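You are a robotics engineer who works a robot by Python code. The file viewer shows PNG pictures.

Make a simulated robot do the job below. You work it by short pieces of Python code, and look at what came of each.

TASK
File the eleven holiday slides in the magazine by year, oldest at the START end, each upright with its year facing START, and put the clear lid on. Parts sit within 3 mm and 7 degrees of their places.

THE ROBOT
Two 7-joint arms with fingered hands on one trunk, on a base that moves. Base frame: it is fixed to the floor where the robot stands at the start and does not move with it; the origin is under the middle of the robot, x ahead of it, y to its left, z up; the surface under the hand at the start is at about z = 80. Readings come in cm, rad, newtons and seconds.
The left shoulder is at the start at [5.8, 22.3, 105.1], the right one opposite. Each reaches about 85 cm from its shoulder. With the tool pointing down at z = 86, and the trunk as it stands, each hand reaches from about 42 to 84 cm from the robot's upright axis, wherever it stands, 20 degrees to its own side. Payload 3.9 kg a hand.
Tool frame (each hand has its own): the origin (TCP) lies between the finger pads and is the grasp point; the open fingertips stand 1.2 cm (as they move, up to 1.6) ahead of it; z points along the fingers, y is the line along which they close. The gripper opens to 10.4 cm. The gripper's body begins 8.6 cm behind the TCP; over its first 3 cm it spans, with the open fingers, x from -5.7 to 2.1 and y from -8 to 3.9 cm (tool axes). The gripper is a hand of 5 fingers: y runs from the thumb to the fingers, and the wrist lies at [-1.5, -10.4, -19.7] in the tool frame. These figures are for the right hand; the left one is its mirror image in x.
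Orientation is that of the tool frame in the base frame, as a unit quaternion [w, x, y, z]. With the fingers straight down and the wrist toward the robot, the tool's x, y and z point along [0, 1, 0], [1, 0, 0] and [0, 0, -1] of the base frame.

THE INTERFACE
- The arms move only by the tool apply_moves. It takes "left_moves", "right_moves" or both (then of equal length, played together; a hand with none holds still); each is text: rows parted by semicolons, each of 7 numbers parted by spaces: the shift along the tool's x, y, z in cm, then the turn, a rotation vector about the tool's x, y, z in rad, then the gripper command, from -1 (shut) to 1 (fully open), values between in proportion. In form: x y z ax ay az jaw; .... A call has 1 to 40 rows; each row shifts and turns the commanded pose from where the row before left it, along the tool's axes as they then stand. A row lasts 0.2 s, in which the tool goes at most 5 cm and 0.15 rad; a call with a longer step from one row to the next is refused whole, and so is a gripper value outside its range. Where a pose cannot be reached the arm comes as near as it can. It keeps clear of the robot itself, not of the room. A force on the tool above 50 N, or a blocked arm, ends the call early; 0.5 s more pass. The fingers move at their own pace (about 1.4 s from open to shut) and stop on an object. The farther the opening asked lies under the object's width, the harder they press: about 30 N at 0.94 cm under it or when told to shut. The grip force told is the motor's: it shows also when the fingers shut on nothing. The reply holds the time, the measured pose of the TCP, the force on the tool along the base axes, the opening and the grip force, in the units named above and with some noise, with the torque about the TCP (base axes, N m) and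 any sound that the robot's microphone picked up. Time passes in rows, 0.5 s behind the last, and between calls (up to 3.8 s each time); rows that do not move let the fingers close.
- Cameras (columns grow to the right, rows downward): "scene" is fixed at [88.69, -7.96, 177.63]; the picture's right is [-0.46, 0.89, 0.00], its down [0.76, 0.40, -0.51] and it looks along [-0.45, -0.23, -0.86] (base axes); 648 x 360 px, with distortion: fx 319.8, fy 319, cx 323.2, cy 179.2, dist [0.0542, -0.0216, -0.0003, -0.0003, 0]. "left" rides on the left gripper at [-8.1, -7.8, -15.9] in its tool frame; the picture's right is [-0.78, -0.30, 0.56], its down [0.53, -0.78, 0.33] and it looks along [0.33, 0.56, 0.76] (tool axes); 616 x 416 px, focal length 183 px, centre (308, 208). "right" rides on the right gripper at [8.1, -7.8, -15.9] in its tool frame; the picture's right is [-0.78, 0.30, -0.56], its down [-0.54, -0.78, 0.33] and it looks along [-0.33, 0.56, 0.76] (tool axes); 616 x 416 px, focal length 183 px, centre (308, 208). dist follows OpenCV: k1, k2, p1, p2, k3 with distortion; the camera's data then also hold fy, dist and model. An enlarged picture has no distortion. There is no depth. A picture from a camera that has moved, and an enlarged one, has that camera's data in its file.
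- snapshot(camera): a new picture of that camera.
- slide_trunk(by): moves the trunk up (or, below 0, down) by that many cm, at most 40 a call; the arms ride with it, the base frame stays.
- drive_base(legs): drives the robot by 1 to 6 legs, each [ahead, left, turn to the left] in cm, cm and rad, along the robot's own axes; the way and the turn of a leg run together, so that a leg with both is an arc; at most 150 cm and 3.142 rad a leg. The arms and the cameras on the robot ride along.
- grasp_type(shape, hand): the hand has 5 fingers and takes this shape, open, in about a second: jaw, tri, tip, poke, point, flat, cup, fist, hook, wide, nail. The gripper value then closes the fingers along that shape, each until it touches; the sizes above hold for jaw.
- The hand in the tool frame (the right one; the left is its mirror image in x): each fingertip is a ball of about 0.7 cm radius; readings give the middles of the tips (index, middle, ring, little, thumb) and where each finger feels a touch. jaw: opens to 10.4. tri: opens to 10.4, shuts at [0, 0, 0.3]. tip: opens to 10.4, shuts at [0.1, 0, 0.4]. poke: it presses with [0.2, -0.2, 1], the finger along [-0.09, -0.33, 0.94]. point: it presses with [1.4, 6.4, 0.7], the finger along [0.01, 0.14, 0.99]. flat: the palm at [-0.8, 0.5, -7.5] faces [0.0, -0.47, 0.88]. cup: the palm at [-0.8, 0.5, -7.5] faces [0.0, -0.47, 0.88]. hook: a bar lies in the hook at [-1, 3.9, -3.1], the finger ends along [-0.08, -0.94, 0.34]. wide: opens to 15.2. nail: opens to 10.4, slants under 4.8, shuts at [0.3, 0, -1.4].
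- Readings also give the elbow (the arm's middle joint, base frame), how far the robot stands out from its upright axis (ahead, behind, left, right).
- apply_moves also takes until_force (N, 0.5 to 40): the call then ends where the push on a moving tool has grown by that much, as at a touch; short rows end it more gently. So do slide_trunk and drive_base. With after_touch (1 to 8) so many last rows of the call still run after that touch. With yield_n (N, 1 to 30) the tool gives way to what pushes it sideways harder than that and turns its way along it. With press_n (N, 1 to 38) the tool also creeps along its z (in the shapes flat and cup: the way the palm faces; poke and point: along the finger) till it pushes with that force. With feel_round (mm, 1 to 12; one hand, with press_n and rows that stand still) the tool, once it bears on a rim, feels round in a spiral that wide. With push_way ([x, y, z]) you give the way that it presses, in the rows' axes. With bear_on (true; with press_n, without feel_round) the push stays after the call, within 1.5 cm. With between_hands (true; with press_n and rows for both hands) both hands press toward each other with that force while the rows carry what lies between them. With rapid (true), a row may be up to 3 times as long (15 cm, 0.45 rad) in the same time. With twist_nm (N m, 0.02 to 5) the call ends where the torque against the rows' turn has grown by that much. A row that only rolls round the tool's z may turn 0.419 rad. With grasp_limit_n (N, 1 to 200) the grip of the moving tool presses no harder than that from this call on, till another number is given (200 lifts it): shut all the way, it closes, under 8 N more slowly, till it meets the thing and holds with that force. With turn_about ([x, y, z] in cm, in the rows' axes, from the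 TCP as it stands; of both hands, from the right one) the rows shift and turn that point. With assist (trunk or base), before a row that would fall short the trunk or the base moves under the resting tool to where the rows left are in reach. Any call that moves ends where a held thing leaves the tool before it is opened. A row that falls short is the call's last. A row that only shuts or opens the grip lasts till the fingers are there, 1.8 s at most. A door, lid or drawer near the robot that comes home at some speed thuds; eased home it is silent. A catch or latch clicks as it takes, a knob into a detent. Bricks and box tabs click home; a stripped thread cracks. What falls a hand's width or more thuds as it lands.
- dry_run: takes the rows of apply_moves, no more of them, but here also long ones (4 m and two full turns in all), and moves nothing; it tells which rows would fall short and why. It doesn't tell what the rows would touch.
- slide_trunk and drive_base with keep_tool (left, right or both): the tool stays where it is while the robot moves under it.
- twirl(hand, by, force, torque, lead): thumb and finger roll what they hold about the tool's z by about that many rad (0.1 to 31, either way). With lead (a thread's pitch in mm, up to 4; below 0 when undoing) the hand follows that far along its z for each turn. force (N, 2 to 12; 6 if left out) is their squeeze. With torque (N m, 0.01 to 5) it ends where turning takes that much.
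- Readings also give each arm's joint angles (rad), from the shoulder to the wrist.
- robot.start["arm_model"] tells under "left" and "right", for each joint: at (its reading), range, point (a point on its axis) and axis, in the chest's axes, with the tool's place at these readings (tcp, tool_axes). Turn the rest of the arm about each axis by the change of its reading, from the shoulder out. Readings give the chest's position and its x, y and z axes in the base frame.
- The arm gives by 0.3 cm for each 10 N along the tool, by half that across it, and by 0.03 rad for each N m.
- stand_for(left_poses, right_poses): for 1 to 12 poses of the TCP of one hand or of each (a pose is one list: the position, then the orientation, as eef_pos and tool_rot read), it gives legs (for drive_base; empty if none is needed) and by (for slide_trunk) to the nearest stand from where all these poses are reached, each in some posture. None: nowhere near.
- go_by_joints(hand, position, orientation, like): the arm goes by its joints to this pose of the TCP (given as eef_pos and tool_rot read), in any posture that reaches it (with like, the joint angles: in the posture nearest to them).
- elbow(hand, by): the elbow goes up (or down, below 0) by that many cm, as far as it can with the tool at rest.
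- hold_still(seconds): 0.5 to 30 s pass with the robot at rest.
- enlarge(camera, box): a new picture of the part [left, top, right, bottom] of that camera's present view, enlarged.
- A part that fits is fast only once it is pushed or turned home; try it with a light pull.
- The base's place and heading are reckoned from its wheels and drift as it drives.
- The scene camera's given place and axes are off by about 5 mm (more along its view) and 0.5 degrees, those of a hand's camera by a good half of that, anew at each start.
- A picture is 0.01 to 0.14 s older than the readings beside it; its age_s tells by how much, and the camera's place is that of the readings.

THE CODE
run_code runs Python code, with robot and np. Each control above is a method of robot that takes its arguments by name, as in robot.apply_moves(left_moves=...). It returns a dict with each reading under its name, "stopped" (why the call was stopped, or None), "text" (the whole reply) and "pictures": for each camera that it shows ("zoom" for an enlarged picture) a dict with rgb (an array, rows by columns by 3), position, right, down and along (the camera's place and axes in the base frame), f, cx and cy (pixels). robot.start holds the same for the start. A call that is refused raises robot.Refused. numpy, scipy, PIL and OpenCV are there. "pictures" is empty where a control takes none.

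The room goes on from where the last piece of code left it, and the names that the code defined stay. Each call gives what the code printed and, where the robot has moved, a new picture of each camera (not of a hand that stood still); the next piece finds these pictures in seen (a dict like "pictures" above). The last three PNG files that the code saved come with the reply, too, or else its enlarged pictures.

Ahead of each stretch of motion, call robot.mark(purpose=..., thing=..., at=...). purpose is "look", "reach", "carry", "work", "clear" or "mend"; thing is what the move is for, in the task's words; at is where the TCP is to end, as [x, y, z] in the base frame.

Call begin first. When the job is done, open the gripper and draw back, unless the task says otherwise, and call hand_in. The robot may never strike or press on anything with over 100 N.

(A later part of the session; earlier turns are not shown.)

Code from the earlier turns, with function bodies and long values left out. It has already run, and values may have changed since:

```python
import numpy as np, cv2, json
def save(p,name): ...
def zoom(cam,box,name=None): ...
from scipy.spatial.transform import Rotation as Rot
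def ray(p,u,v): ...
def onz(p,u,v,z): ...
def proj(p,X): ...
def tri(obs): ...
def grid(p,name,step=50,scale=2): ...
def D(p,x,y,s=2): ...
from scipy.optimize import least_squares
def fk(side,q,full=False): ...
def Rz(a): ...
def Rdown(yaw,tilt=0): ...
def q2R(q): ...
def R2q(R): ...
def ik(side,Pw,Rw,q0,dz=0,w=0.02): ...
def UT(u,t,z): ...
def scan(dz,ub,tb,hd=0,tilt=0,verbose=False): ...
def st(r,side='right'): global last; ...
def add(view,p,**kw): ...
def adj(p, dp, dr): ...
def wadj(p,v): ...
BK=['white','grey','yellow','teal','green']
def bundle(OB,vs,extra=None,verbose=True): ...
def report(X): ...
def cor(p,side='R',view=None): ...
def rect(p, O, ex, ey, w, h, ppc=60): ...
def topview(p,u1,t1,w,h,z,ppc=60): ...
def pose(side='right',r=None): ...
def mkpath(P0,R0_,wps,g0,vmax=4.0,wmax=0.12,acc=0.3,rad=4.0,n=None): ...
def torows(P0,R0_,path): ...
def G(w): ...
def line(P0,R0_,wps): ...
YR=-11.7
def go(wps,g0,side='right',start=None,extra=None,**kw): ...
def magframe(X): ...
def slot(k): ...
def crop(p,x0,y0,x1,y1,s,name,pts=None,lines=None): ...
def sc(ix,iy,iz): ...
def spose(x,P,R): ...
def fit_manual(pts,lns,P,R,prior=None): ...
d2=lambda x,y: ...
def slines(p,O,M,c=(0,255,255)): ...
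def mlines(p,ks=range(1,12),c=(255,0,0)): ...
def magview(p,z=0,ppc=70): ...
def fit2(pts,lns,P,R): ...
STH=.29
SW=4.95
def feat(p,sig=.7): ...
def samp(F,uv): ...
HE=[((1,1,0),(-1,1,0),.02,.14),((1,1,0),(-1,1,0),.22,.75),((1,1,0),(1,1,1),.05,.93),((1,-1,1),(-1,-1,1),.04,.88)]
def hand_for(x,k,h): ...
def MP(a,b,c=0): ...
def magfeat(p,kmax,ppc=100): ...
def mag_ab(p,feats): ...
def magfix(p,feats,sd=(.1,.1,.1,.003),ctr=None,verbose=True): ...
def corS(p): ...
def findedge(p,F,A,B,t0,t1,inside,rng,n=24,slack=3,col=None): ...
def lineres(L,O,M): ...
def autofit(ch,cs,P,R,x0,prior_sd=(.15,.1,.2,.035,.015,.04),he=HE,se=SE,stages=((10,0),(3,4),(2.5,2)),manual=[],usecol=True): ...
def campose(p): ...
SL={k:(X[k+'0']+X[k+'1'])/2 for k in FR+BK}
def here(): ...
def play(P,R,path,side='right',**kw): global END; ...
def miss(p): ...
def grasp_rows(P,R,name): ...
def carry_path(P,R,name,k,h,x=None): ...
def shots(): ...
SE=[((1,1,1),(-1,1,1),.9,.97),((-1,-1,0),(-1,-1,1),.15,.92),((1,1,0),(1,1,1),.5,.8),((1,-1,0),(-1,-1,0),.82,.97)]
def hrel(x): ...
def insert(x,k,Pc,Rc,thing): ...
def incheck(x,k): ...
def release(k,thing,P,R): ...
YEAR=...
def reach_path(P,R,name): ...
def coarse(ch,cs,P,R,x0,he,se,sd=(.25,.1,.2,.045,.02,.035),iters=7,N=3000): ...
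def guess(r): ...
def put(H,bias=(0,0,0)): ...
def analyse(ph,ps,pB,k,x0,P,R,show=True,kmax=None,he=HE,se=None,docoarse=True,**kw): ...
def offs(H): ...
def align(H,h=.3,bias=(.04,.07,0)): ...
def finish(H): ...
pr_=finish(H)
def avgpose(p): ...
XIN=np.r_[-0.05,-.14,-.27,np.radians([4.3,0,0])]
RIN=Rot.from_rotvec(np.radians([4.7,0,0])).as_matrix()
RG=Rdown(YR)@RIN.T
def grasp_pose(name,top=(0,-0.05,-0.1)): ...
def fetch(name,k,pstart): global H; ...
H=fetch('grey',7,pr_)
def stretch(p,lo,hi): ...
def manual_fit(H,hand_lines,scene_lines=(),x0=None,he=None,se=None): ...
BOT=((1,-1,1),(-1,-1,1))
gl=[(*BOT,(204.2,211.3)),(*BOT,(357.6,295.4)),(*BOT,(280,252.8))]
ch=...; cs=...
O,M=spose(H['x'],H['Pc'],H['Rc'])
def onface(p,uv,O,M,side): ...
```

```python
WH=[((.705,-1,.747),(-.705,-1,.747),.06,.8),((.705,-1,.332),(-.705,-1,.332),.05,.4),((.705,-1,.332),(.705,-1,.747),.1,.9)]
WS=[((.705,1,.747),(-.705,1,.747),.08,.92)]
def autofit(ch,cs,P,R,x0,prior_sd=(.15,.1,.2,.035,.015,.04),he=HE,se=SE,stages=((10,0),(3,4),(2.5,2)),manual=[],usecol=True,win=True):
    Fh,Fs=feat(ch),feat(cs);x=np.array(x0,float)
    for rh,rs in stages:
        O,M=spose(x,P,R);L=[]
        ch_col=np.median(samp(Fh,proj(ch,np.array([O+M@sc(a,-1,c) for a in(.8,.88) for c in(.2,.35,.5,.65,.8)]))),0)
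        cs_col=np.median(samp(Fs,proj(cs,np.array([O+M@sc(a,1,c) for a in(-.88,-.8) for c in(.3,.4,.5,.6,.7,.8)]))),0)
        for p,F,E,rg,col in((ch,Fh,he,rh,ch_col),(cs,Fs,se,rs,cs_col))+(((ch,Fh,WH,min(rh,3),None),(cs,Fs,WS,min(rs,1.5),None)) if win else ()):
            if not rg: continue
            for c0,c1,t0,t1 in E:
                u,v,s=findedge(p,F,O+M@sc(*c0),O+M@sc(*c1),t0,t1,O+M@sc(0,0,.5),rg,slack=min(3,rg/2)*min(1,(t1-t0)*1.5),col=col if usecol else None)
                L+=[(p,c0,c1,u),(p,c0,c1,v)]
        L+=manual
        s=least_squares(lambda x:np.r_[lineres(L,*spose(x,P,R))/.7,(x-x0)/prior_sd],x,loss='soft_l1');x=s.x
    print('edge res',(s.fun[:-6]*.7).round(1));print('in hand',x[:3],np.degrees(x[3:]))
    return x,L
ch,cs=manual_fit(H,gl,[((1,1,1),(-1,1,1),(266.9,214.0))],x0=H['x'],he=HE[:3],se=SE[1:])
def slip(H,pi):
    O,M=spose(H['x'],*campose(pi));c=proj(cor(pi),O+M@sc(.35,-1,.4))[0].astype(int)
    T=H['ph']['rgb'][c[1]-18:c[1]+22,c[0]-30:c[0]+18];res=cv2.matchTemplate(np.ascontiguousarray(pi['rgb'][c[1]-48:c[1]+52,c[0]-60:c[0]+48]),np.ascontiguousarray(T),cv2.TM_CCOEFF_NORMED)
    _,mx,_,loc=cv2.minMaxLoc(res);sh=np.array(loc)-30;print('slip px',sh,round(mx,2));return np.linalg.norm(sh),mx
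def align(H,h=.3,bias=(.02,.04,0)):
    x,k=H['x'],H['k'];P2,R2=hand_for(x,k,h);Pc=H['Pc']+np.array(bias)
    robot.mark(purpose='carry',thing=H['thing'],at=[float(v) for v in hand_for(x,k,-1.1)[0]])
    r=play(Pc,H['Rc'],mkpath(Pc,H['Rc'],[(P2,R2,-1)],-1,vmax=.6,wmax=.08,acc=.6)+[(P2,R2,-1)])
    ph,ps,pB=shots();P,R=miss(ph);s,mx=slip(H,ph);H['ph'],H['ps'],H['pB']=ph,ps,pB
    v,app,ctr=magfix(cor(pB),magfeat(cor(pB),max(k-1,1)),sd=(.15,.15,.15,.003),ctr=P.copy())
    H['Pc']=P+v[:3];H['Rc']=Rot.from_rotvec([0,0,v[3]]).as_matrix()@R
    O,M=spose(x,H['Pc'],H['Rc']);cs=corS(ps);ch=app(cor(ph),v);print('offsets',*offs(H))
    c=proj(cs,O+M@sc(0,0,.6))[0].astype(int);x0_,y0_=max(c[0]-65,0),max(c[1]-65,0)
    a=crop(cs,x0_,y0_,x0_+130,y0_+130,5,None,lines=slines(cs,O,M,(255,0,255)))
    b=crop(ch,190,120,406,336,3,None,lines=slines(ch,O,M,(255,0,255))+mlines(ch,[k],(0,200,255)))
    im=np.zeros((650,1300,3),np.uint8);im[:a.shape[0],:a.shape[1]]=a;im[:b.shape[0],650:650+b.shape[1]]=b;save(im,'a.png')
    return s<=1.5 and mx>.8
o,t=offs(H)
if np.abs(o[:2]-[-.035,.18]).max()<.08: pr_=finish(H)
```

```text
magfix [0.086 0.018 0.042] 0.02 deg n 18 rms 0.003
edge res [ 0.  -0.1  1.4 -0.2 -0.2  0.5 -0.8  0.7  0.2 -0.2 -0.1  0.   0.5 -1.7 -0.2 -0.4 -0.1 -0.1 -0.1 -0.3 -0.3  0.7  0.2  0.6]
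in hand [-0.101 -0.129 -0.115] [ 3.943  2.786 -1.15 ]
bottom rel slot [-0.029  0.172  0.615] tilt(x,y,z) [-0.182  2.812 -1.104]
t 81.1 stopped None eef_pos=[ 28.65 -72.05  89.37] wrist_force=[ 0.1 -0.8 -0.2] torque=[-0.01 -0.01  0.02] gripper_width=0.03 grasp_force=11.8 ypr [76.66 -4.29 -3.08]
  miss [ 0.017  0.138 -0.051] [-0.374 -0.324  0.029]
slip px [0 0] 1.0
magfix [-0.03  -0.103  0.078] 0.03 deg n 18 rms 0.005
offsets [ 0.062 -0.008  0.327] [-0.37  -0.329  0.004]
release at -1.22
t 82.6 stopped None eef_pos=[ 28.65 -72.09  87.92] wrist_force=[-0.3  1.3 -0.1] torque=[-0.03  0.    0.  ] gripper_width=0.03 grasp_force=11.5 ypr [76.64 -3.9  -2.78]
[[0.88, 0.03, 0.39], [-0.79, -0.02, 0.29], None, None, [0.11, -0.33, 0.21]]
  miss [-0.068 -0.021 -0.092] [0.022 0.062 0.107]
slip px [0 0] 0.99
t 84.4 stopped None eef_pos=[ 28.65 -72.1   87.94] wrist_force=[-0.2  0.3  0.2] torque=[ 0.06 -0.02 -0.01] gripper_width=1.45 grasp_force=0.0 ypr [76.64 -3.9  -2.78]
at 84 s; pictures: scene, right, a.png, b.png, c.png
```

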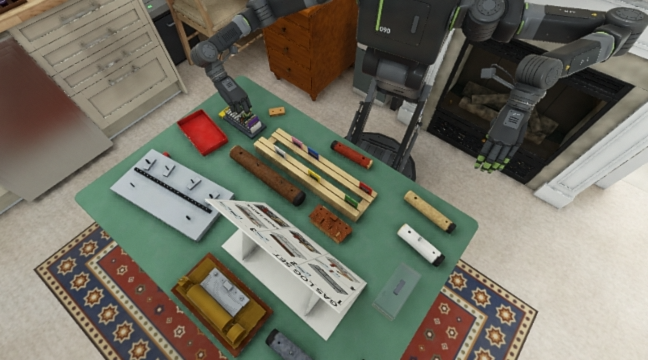

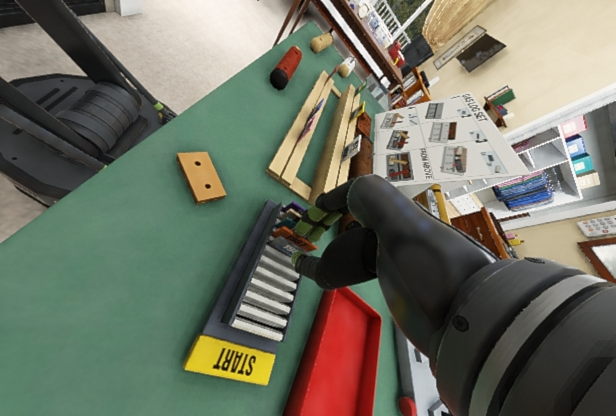

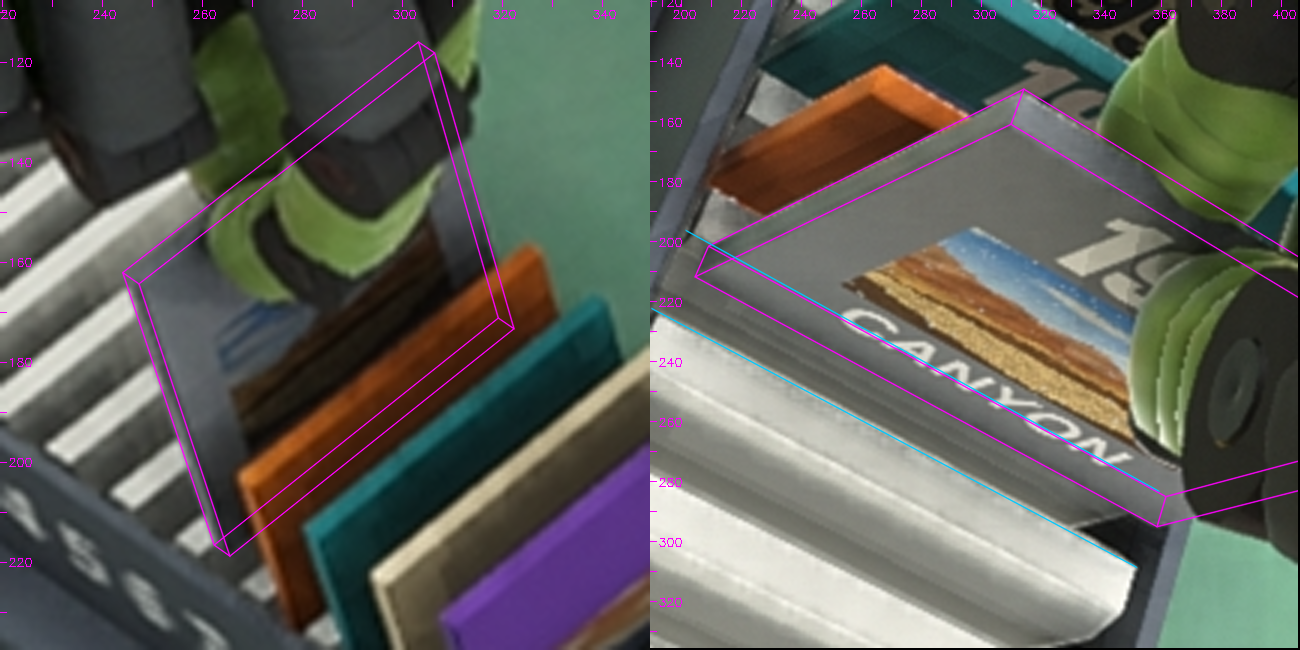

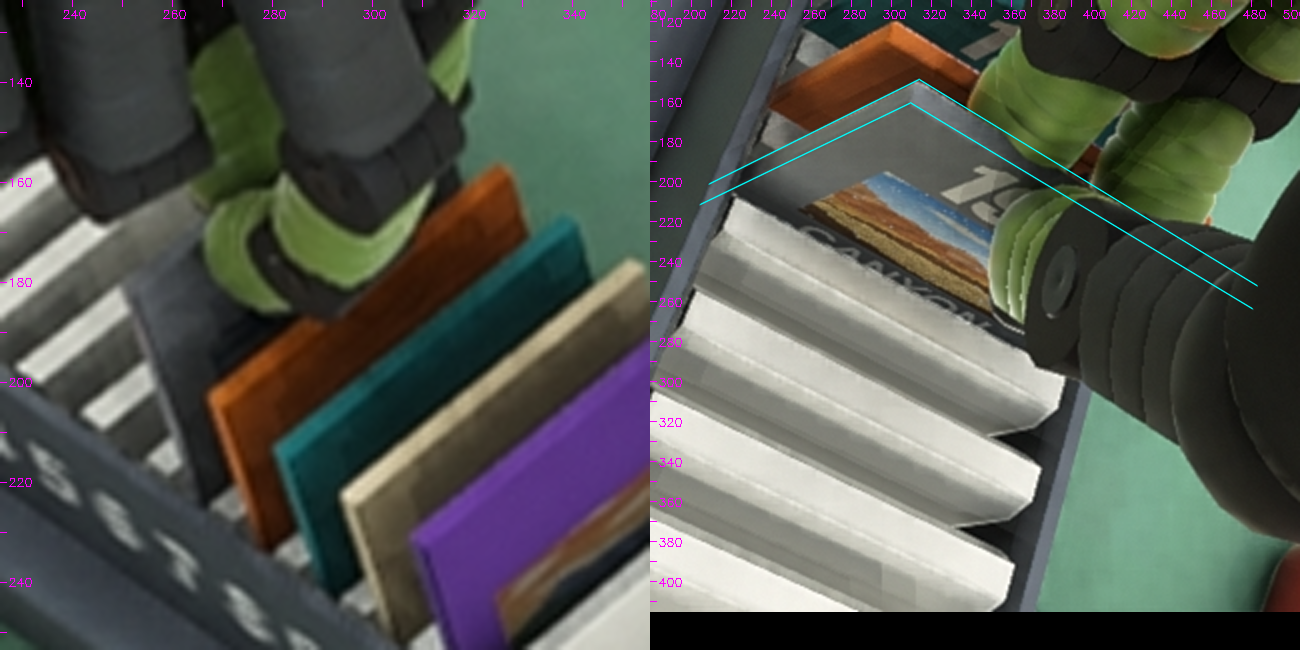

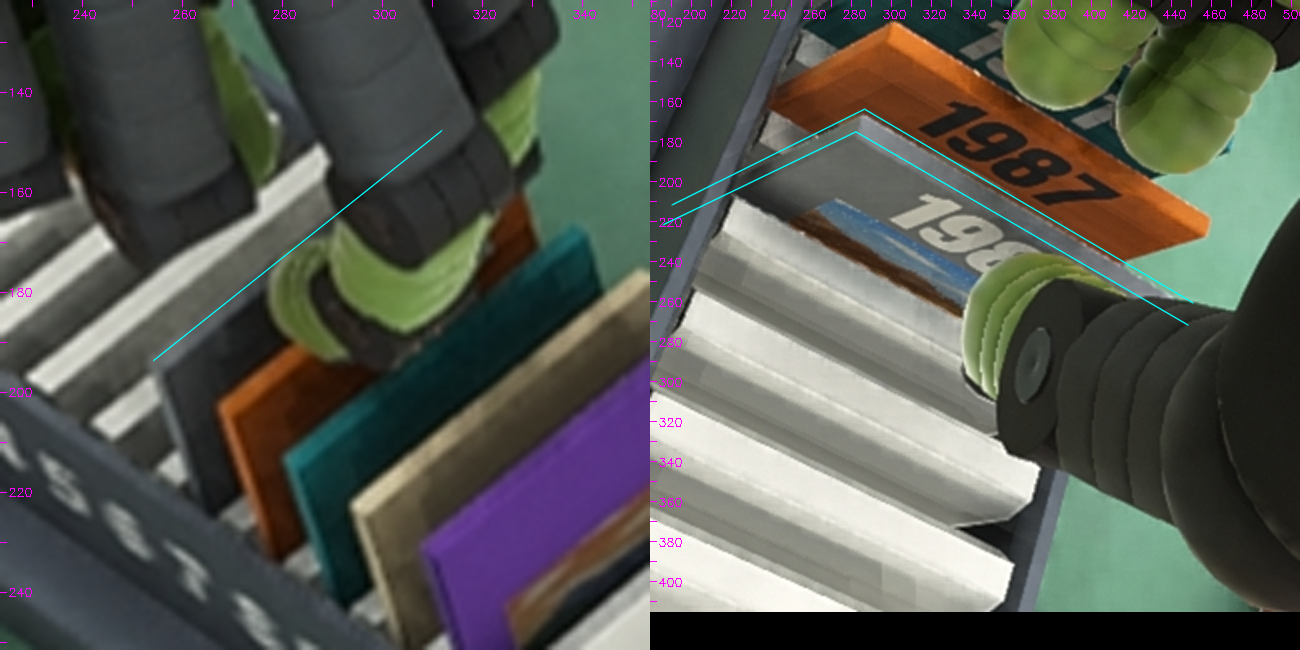

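```python
def grasp_pose(name,top=(0,-0.05,-0.1)):
    b=np.array([-.03,-.15,.02]) if name in BK else np.array([0,-.1,-.02])
    return SL[name]-RG@np.array(top)+b,RG
H=fetch('pink',6,pr_)
```

```text
t 89.9 stopped None eef_pos=[ 29.74 -49.12  85.84] wrist_force=[-0.5  0.1 -0.7] torque=[-0.01 -0.02  0.  ] gripper_width=0.0 grasp_force=12.2 ypr [-11.36  -4.67  -0.27]
[[0.79, 0.47, 0.48], [-1.03, 0.5, 0.4], [-2.43, -0.74, -6.04], [-3.61, -0.83, -6.55], [0.03, -0.8, 0.36]] [[0.83, 0.06, 0.43], [-1.05, 0.03, 0.3], None, None, [-0.11, -0.31, 0.24]]
  miss [ 0.013 -0.065  0.083] [ 0.004 -0.132 -0.245]
t 94.4 stopped None eef_pos=[ 28.4  -73.16  89.41] wrist_force=[ 0.1 -0.1  0.1] torque=[-0.01  0.01 -0.01] gripper_width=0.0 grasp_force=11.8 ypr [77.46 -4.23  0.35]
[[0.87, 0.38, 0.36], [-1.03, 0.5, 0.4], [-2.62, -0.39, -6.5], [-3.68, -0.56, -7.14], [0.03, -0.8, 0.36]] [[0.82, 0.05, 0.43], [-1.04, -0.05, 0.3], None, None, [0.08, -0.32, 0.33]]
  miss [ 0.114 -0.002 -0.322] [0.06  0.4   0.413]
magfix [-0.103  0.039  0.116] 0.08 deg n 15 rms 0.005
coarse [ 0.108 -0.127 -0.186] [ 4.575 -0.004 -2.232] score 3.10
edge res [-0.2  0.3  1.3 -0.1  0.   0.1 -0.1  0.1  0.4  0.5 -0.2  0.2 -0.4 -0.2 -0.1 -0.5 -0.   0.1 -0.6 -0.3 -0.2 -0.2  0.2 -0.3]
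in hand [ 0.115 -0.153 -0.214] [ 4.434 -0.064 -1.512]
bottom rel slot [0.013 0.188 0.438] tilt(x,y,z) [ 0.189  0.31  -1.207]
at 94 s; pictures: scene, right, b.png, a.png
```

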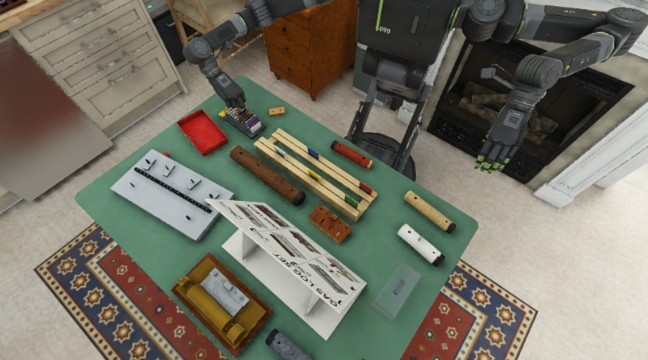

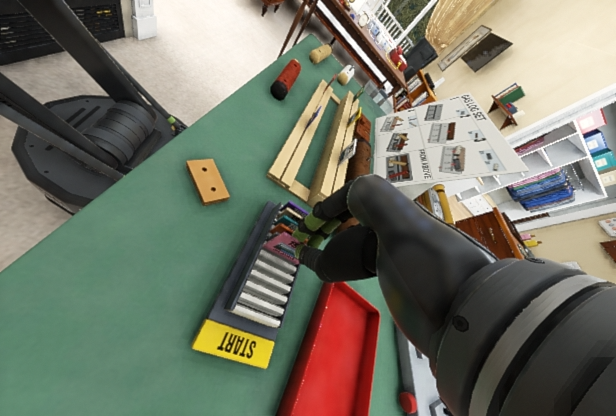

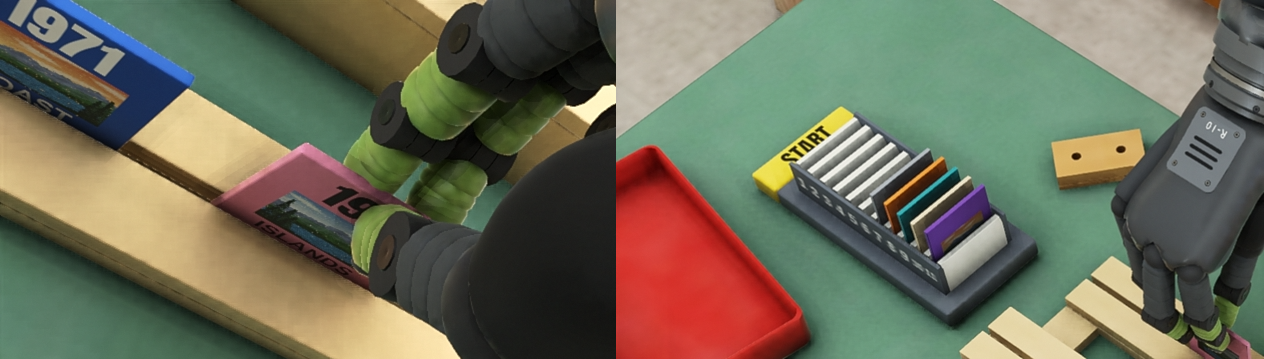

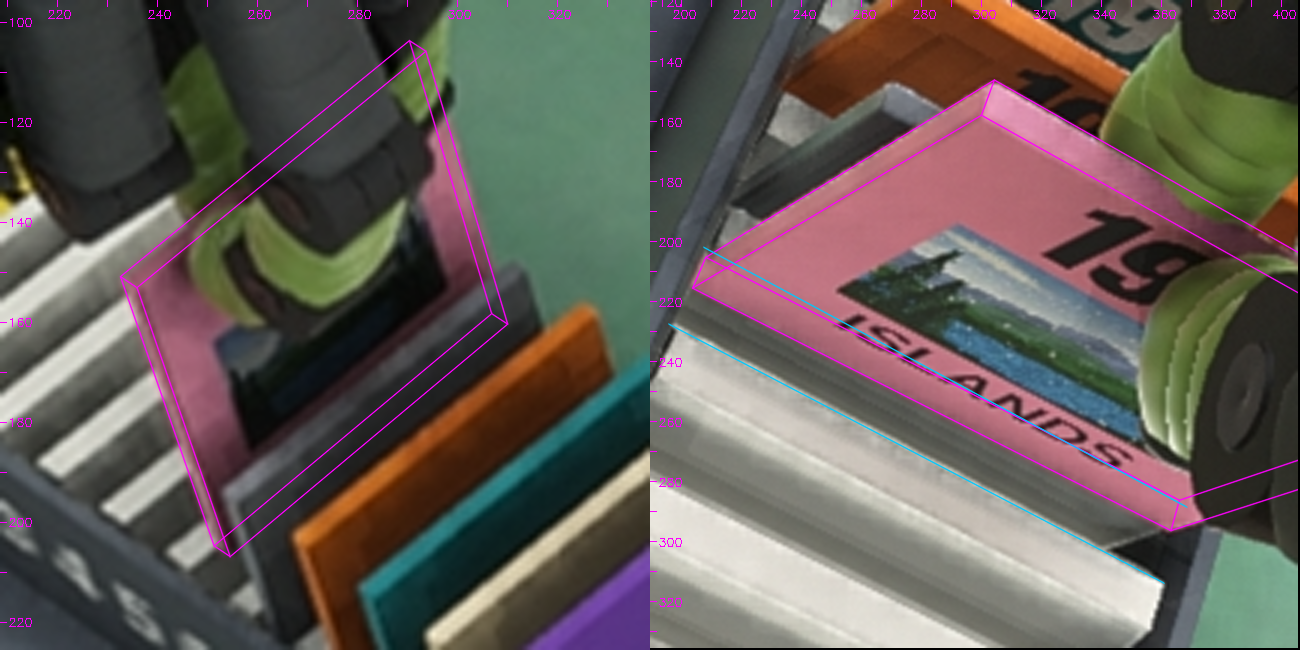

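```python
pr_=put(H,bias=(.02,.03,0))
```

```text
release at -1.17
t 95.9 stopped None eef_pos=[ 28.62 -73.4   87.93] wrist_force=[0.2 0.5 0.6] torque=[-0.01  0.02 -0.02] gripper_width=0.0 grasp_force=12.4 ypr [76.55 -4.52 -0.16]
[[0.79, 0.0, 0.42], [-1.0, 0.02, 0.35], None, None, [0.02, -0.29, 0.32]]
  miss [-0.093 -0.205  0.195] [-0.253 -0.251 -0.31 ]
slip px [0 0] 0.94
t 97.6 stopped None eef_pos=[ 28.61 -73.42  87.95] wrist_force=[-0.4 -0.5 -0.1] torque=[0.01 0.01 0.  ] gripper_width=1.49 grasp_force=0.0 ypr [76.56 -4.53 -0.27]
at 98 s; pictures: scene, right, b.png, c.png
```

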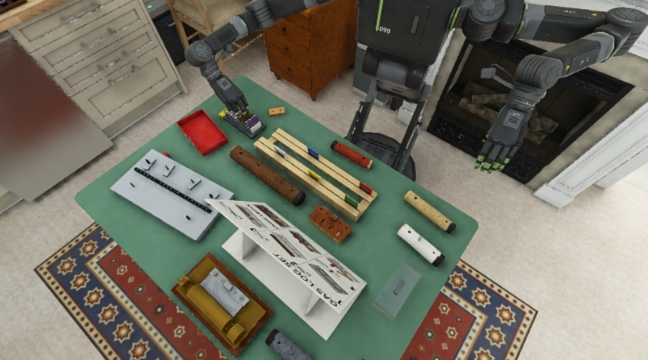

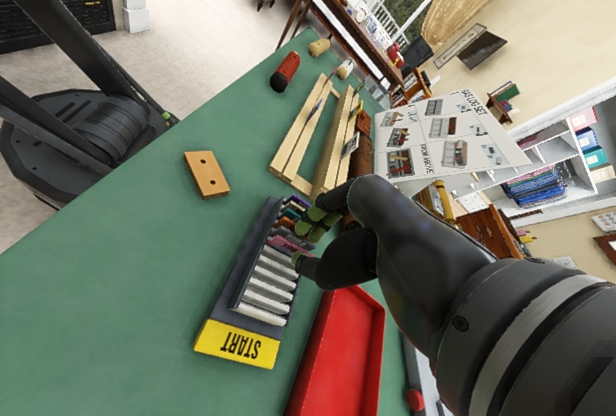

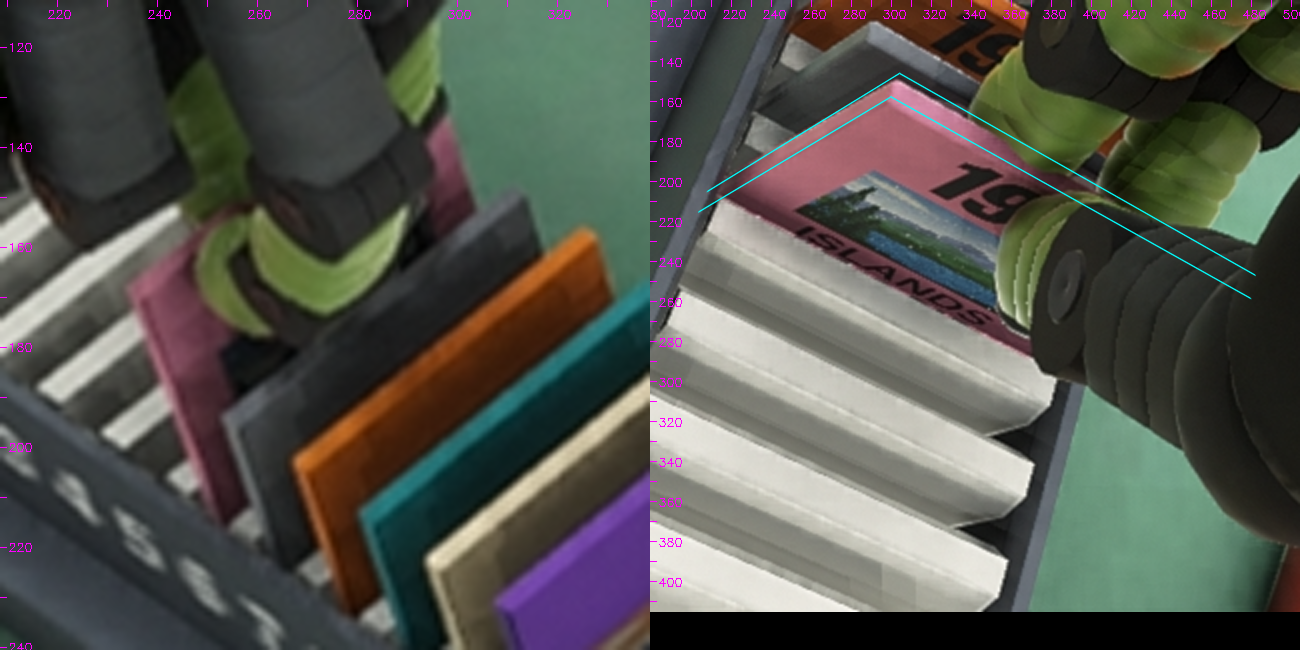

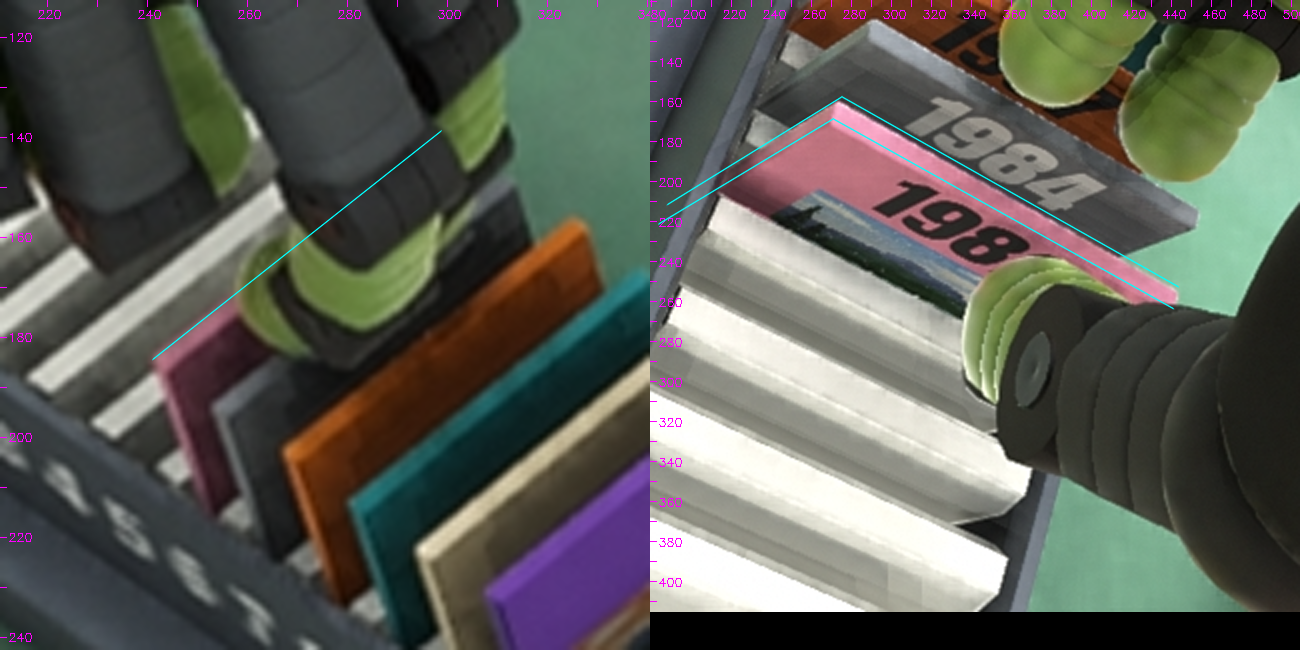

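```python
P,R=avgpose(pr_)
d=robot.dry_run(right_moves=torows(P,R,reach_path(P,R,'green')));print(d['text'][:200])
if d['text'].startswith('every row'): H=fetch('green',5,pr_)
```

```text
every row is in reach
right fingertips at the last pose, as now bent (base frame): [[46.0, -20.4, 88.6], [45.7, -22.2, 88.6], [42.7, -23.2, 94.4], [42.3, -24.3, 95.0], [42.8, -20.6, 88.4]]
t 103.9 stopped None eef_pos=[ 44.34 -21.03  88.74] wrist_force=[ 0.9  0.  -0.9] torque=[ 0.04 -0.02 -0.01] gripper_width=0.01 grasp_force=12.6 ypr [-11.94  -4.58  -0.17]
[[0.95, 0.52, 0.46], [-0.77, 0.56, 0.32], [-2.49, -0.7, -6.04], [-3.57, -0.73, -6.52], [0.04, -0.81, 0.26]] [[0.89, -0.04, 0.54], [-0.77, 0.02, 0.33], None, None, [0.04, -0.31, 0.33]]
  miss [ 0.187  0.069 -0.189] [-0.011 -0.312  0.356]
t 109.1 stopped None eef_pos=[ 28.56 -74.44  89.55] wrist_force=[-0.4 -0.1  0.2] torque=[0.   0.06 0.  ] gripper_width=0.01 grasp_force=11.6 ypr [77.82 -4.37  0.12]
[[1.0, 0.3, 0.44], [-0.89, 0.61, 0.4], [-2.56, -0.4, -6.48], [-3.67, -0.6, -7.11], [0.04, -0.81, 0.26]] [[1.04, -0.13, 0.43], [-1.04, 0.17, 0.29], None, None, [0.14, -0.29, 0.31]]
  miss [ 0.293 -0.087 -0.115] [-0.12   0.146  0.079]
magfix [ 0.033  0.124 -0.011] 0.00 deg n 12 rms 0.004
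coarse [-0.036 -0.134 -0.385] [ 5.101  1.683 -7.036] score 3.31
edge res [ 0.  -0.   0.7  0.6 -0.2 -0.4 -0.4  0.4  0.2  0.4 -0.5  0.  -0.6  0.1 -0.3 -0.7  1.3 -1.4 -1.2 -0.4  0.2  0.1  0.3  0.3]
in hand [-0.029 -0.163 -0.42 ] [ 5.059  1.586 -6.135]
bottom rel slot [ 0.009 -0.165  0.723] tilt(x,y,z) [ 0.635  1.499 -6.123]
at 109 s; pictures: scene, right, b.png, a.png
```

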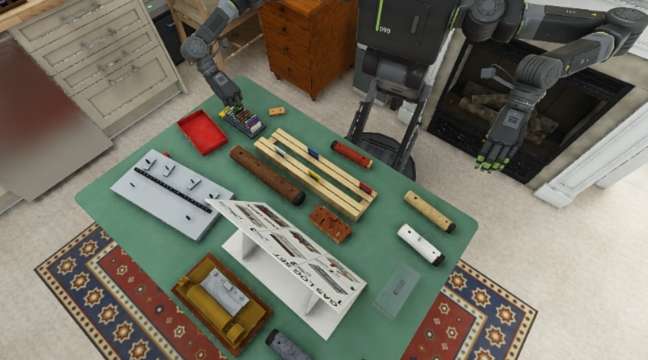

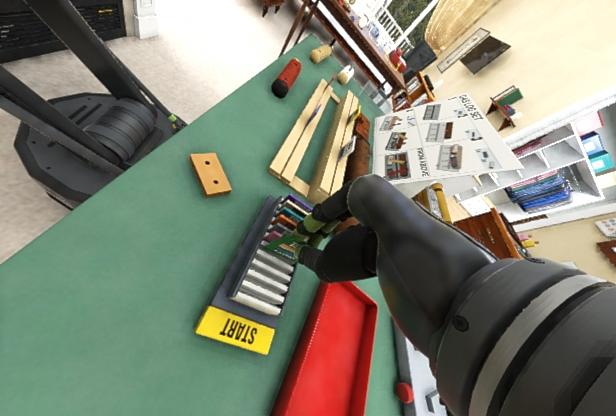

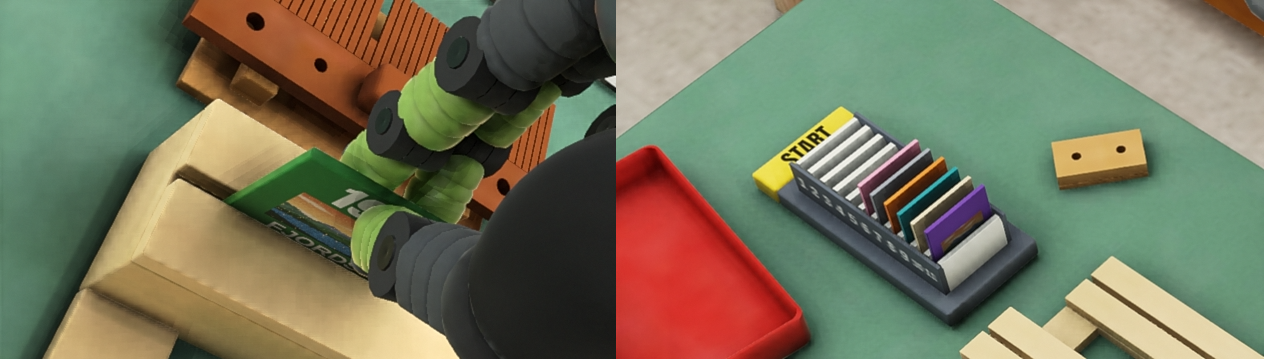

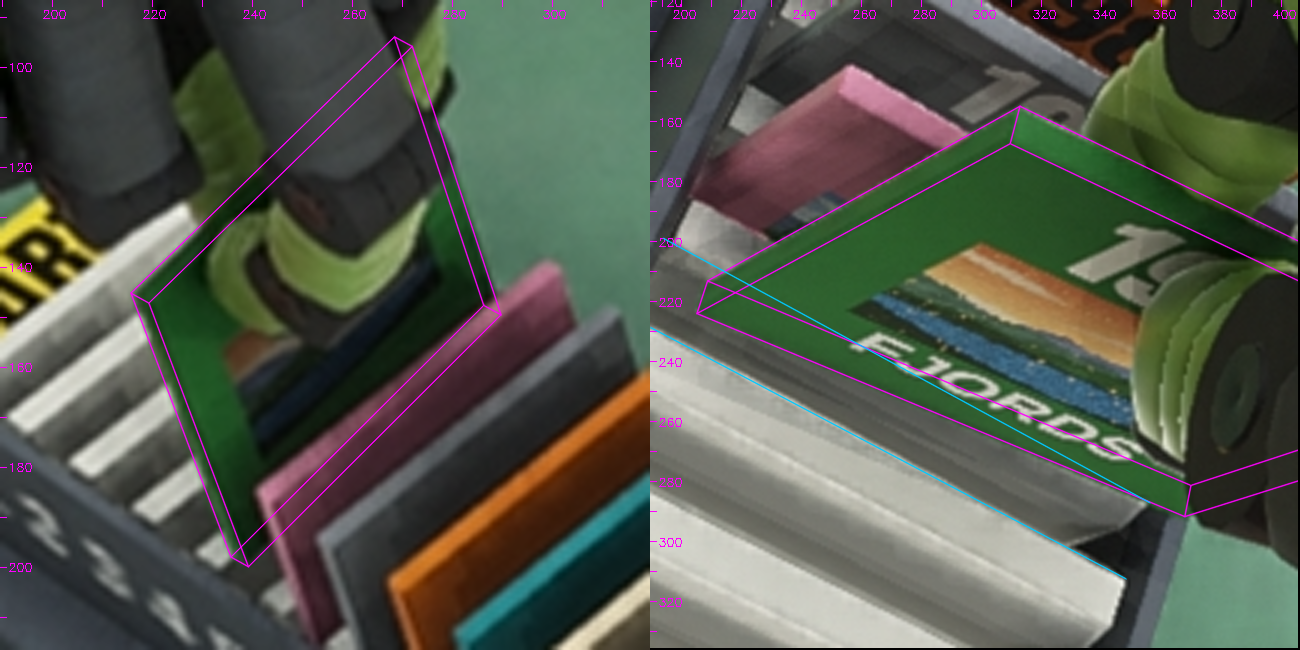

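```python
pr_=finish(H)
```

```text
t 110.0 stopped None eef_pos=[ 28.1  -74.48  89.31] wrist_force=[ 0.3 -1.   0.5] torque=[-0.02 -0.03 -0.01] gripper_width=0.01 grasp_force=11.8 ypr [71.74 -4.97 -1.29]
  miss [0.004 0.032 0.071] [ 0.176  0.099 -0.233]
slip px [0 0] 1.0
magfix [-0.055 -0.023  0.027] 0.00 deg n 12 rms 0.003
offsets [-0.016  0.059  0.399] [ 0.172  0.097 -0.239]
release at -0.94
t 111.5 stopped None eef_pos=[ 28.21 -74.52  87.86] wrist_force=[-0.5  0.1  0.1] torque=[-0.01 -0.02  0.  ] gripper_width=0.01 grasp_force=12.2 ypr [71.98 -4.96 -1.3 ]
[[0.96, -0.09, 0.42], [-1.04, 0.13, 0.32], None, None, [0.09, -0.29, 0.27]]
  miss [-0.142 -0.144  0.01 ] [ 0.101  0.094 -0.151]
slip px [0 0] 1.0
t 113.3 stopped None eef_pos=[ 28.18 -74.53  87.89] wrist_force=[-1.6  0.1  1. ] torque=[-0.03  0.    0.01] gripper_width=1.44 grasp_force=0.1 ypr [71.74 -4.99 -1.41]
at 113 s; pictures: scene, right, a.png, b.png, c.png
```

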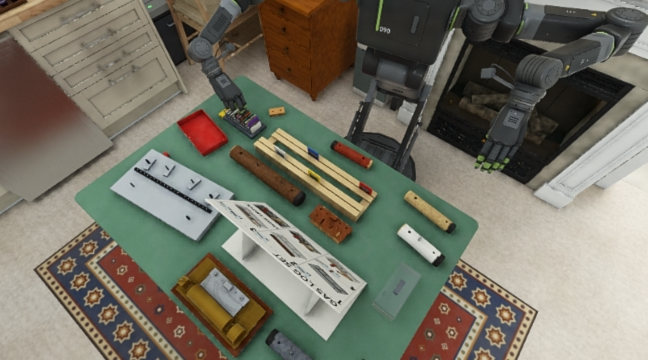

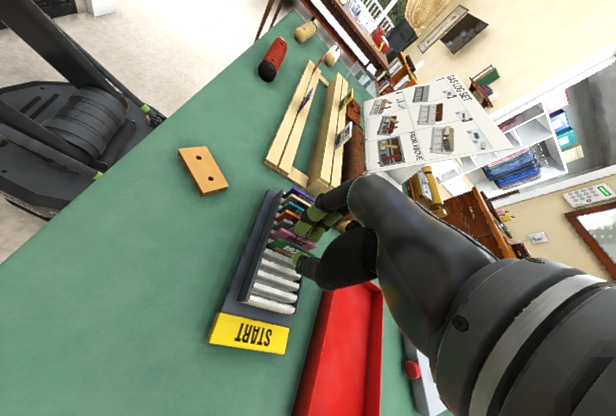

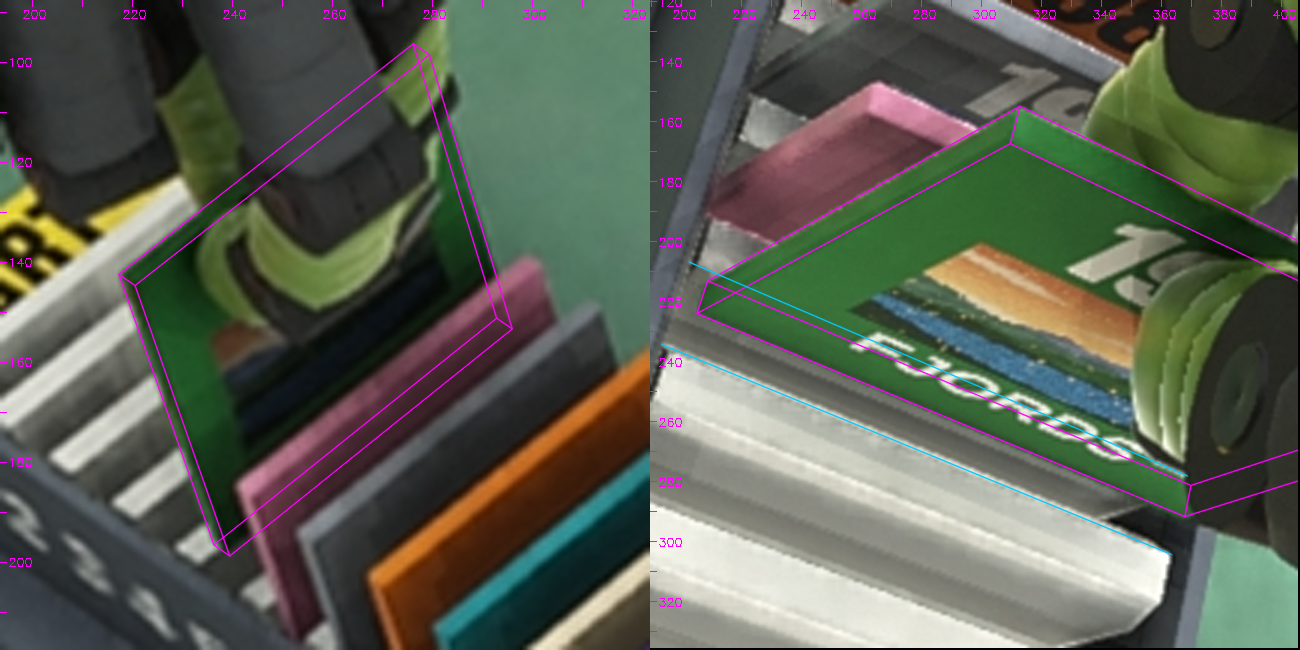

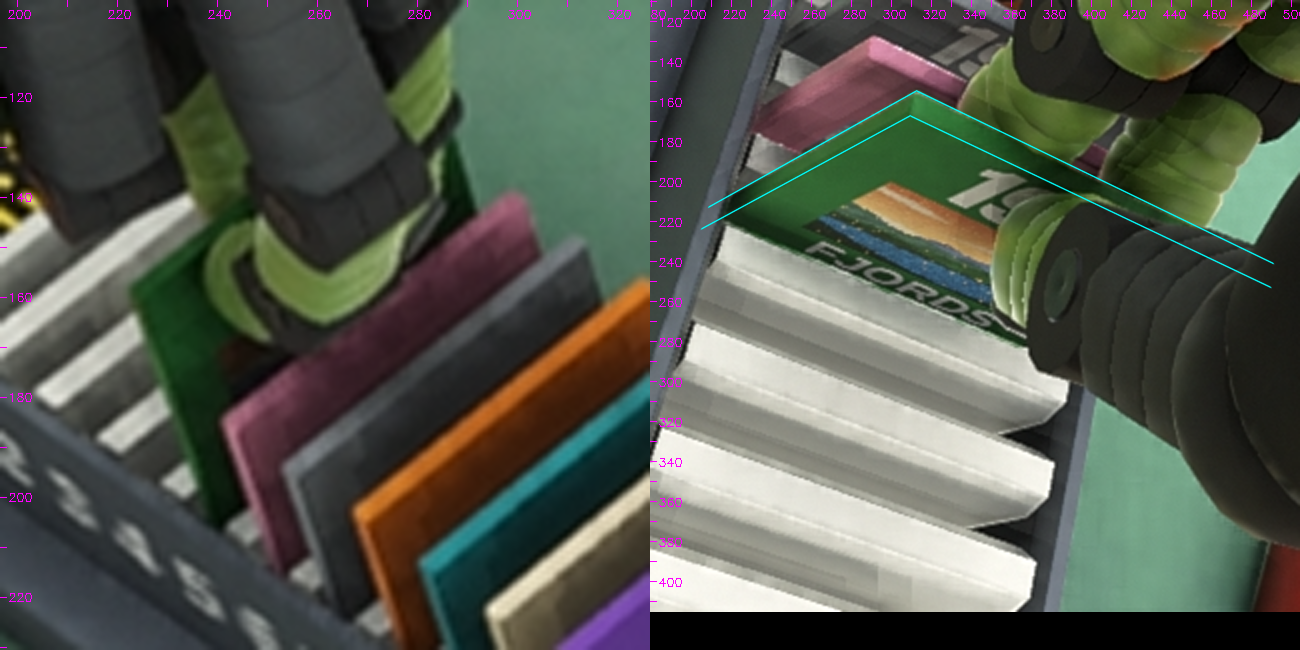

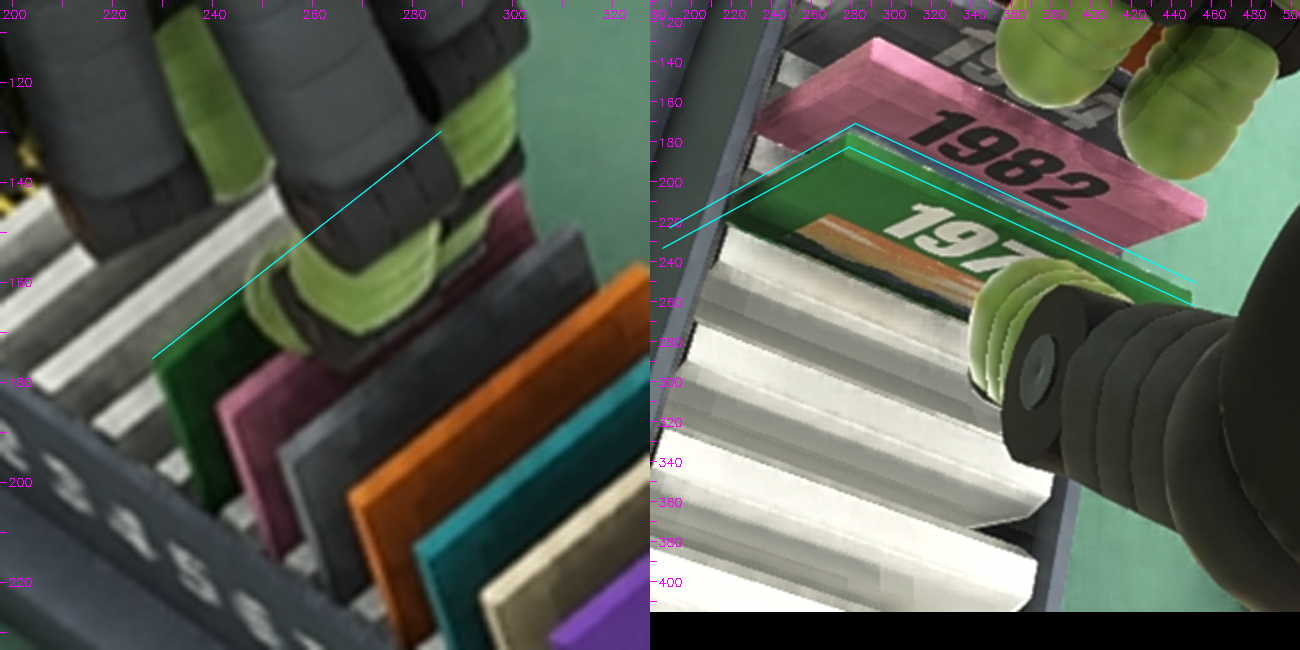

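```python
P,R=avgpose(pr_)
d=robot.dry_run(right_moves=torows(P,R,reach_path(P,R,'red')));print(d['text'][:22])
if d['text'].startswith('every row'): H=fetch('red',4,pr_)
```

```text
every row is in reach

t 119.6 stopped None eef_pos=[ 36.28 -19.31  85.98] wrist_force=[-0.2 -0.3 -0.9] torque=[ 0.01 -0.03 -0.02] gripper_width=0.0 grasp_force=12.3 ypr [-11.7   -4.72  -0.  ]
[[0.85, 0.46, 0.41], [-0.92, 0.48, 0.34], [-2.51, -0.74, -5.89], [-3.69, -0.78, -6.57], [-0.05, -0.85, 0.36]] [[0.89, 0.03, 0.5], [-0.92, 0.03, 0.24], None, None, [-0.04, -0.32, 0.35]]
  miss [0.206 0.067 0.222] [-0.006 -0.063  0.074]
t 125.0 stopped None eef_pos=[ 27.86 -75.36  89.38] wrist_force=[-0.3 -0.1  0.5] torque=[-0.04  0.    0.01] gripper_width=0.0 grasp_force=12.4 ypr [77.59 -4.62 -0.07]
[[0.82, 0.35, 0.4], [-0.92, 0.48, 0.34], [-2.48, -0.49, -6.61], [-3.7, -0.53, -7.06], [-0.05, -0.85, 0.36]] [[0.78, 0.03, 0.37], [-0.94, -0.04, 0.26], None, None, [0.0, -0.29, 0.37]]
  miss [-0.071  0.157 -0.304] [-0.288 -0.111  0.212]
magfix [0.013 0.056 0.051] 0.01 deg n 9 rms 0.003
coarse [-0.081 -0.149 -0.11 ] [ 6.224  1.457 -6.902] score 2.28
edge res [ 0.2  0.6  1.3 -0.3 -0.2 -0.3 -0.3  0.9  0.5  0.6  0.2 -0.3 -0.3  0.3 -0.9 -0.7 -0.2 -0.3 -1.  -0.2  0.3  0.2 -0.1  1.3]
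in hand [-0.041 -0.196 -0.07 ] [ 5.066  0.309 -2.815]
bottom rel slot [0.112 0.119 0.242] tilt(x,y,z) [ 0.482  0.104 -2.616]
at 125 s; pictures: scene, right, b.png, a.png
```

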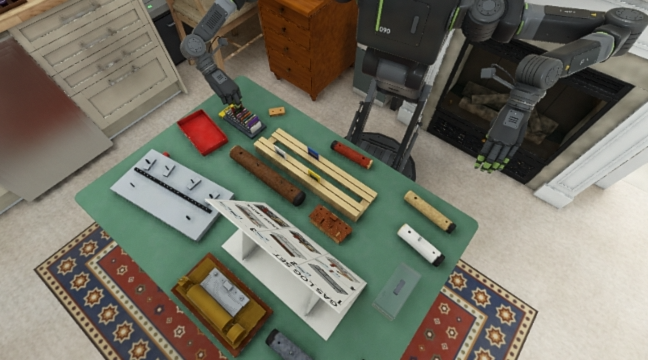

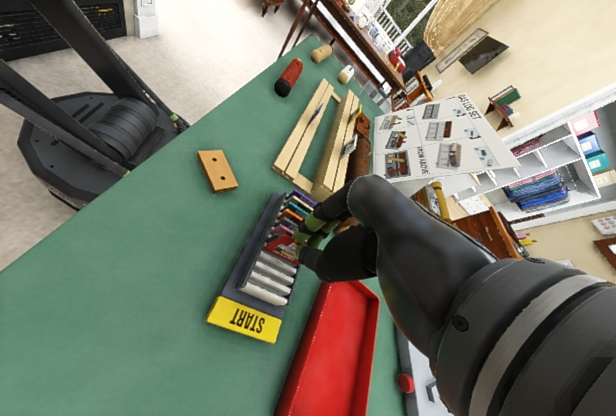

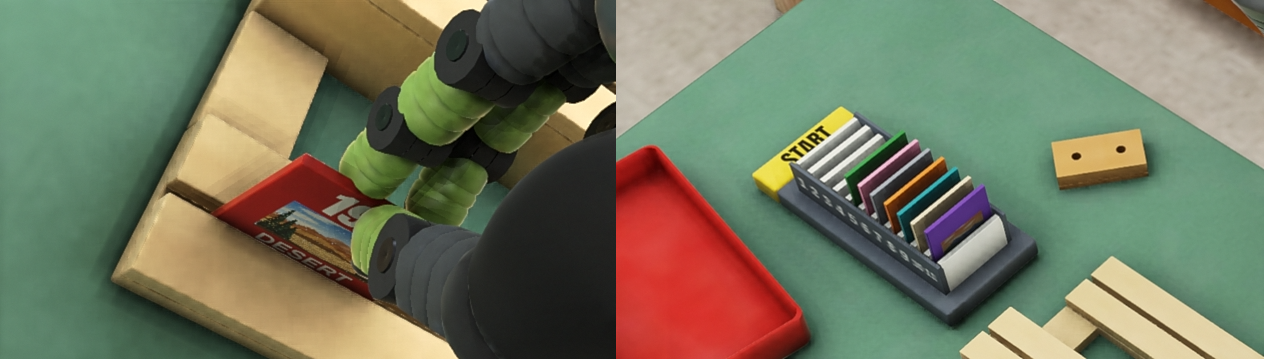

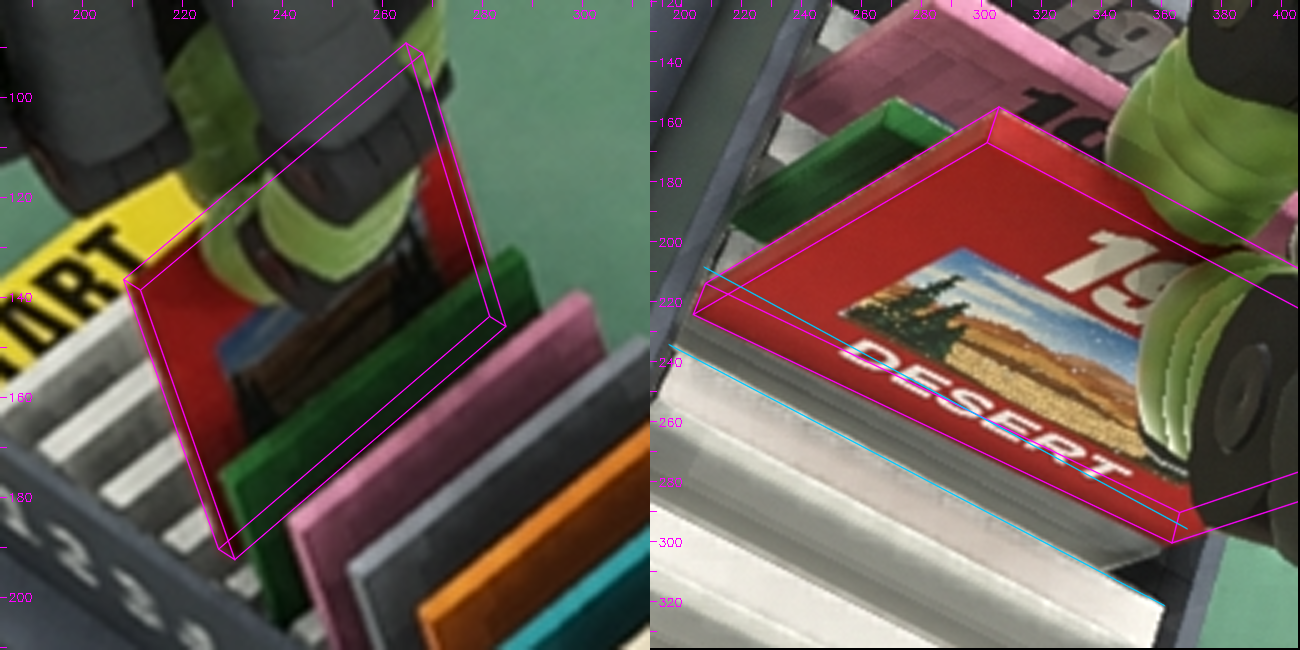

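```python
pr_=put(H)
```

```text
release at -1.22
t 126.8 stopped None eef_pos=[ 27.9  -75.63  88.1 ] wrist_force=[0.  0.3 0. ] torque=[ 0.    0.01 -0.03] gripper_width=0.0 grasp_force=12.1 ypr [74.71 -5.23 -0.22]
[[0.85, -0.02, 0.32], [-0.92, 0.17, 0.32], None, None, [-0.03, -0.31, 0.35]]
  miss [-0.08  -0.08   0.086] [-0.243 -0.073  0.175]
slip px [0 1] 0.98
t 128.3 stopped None eef_pos=[ 27.9  -75.64  88.09] wrist_force=[-0.1  0.6  0.2] torque=[-0.01  0.01  0.  ] gripper_width=1.44 grasp_force=0.0 ypr [74.94 -5.24 -0.23]
at 128 s; pictures: scene, right, b.png, c.png
```

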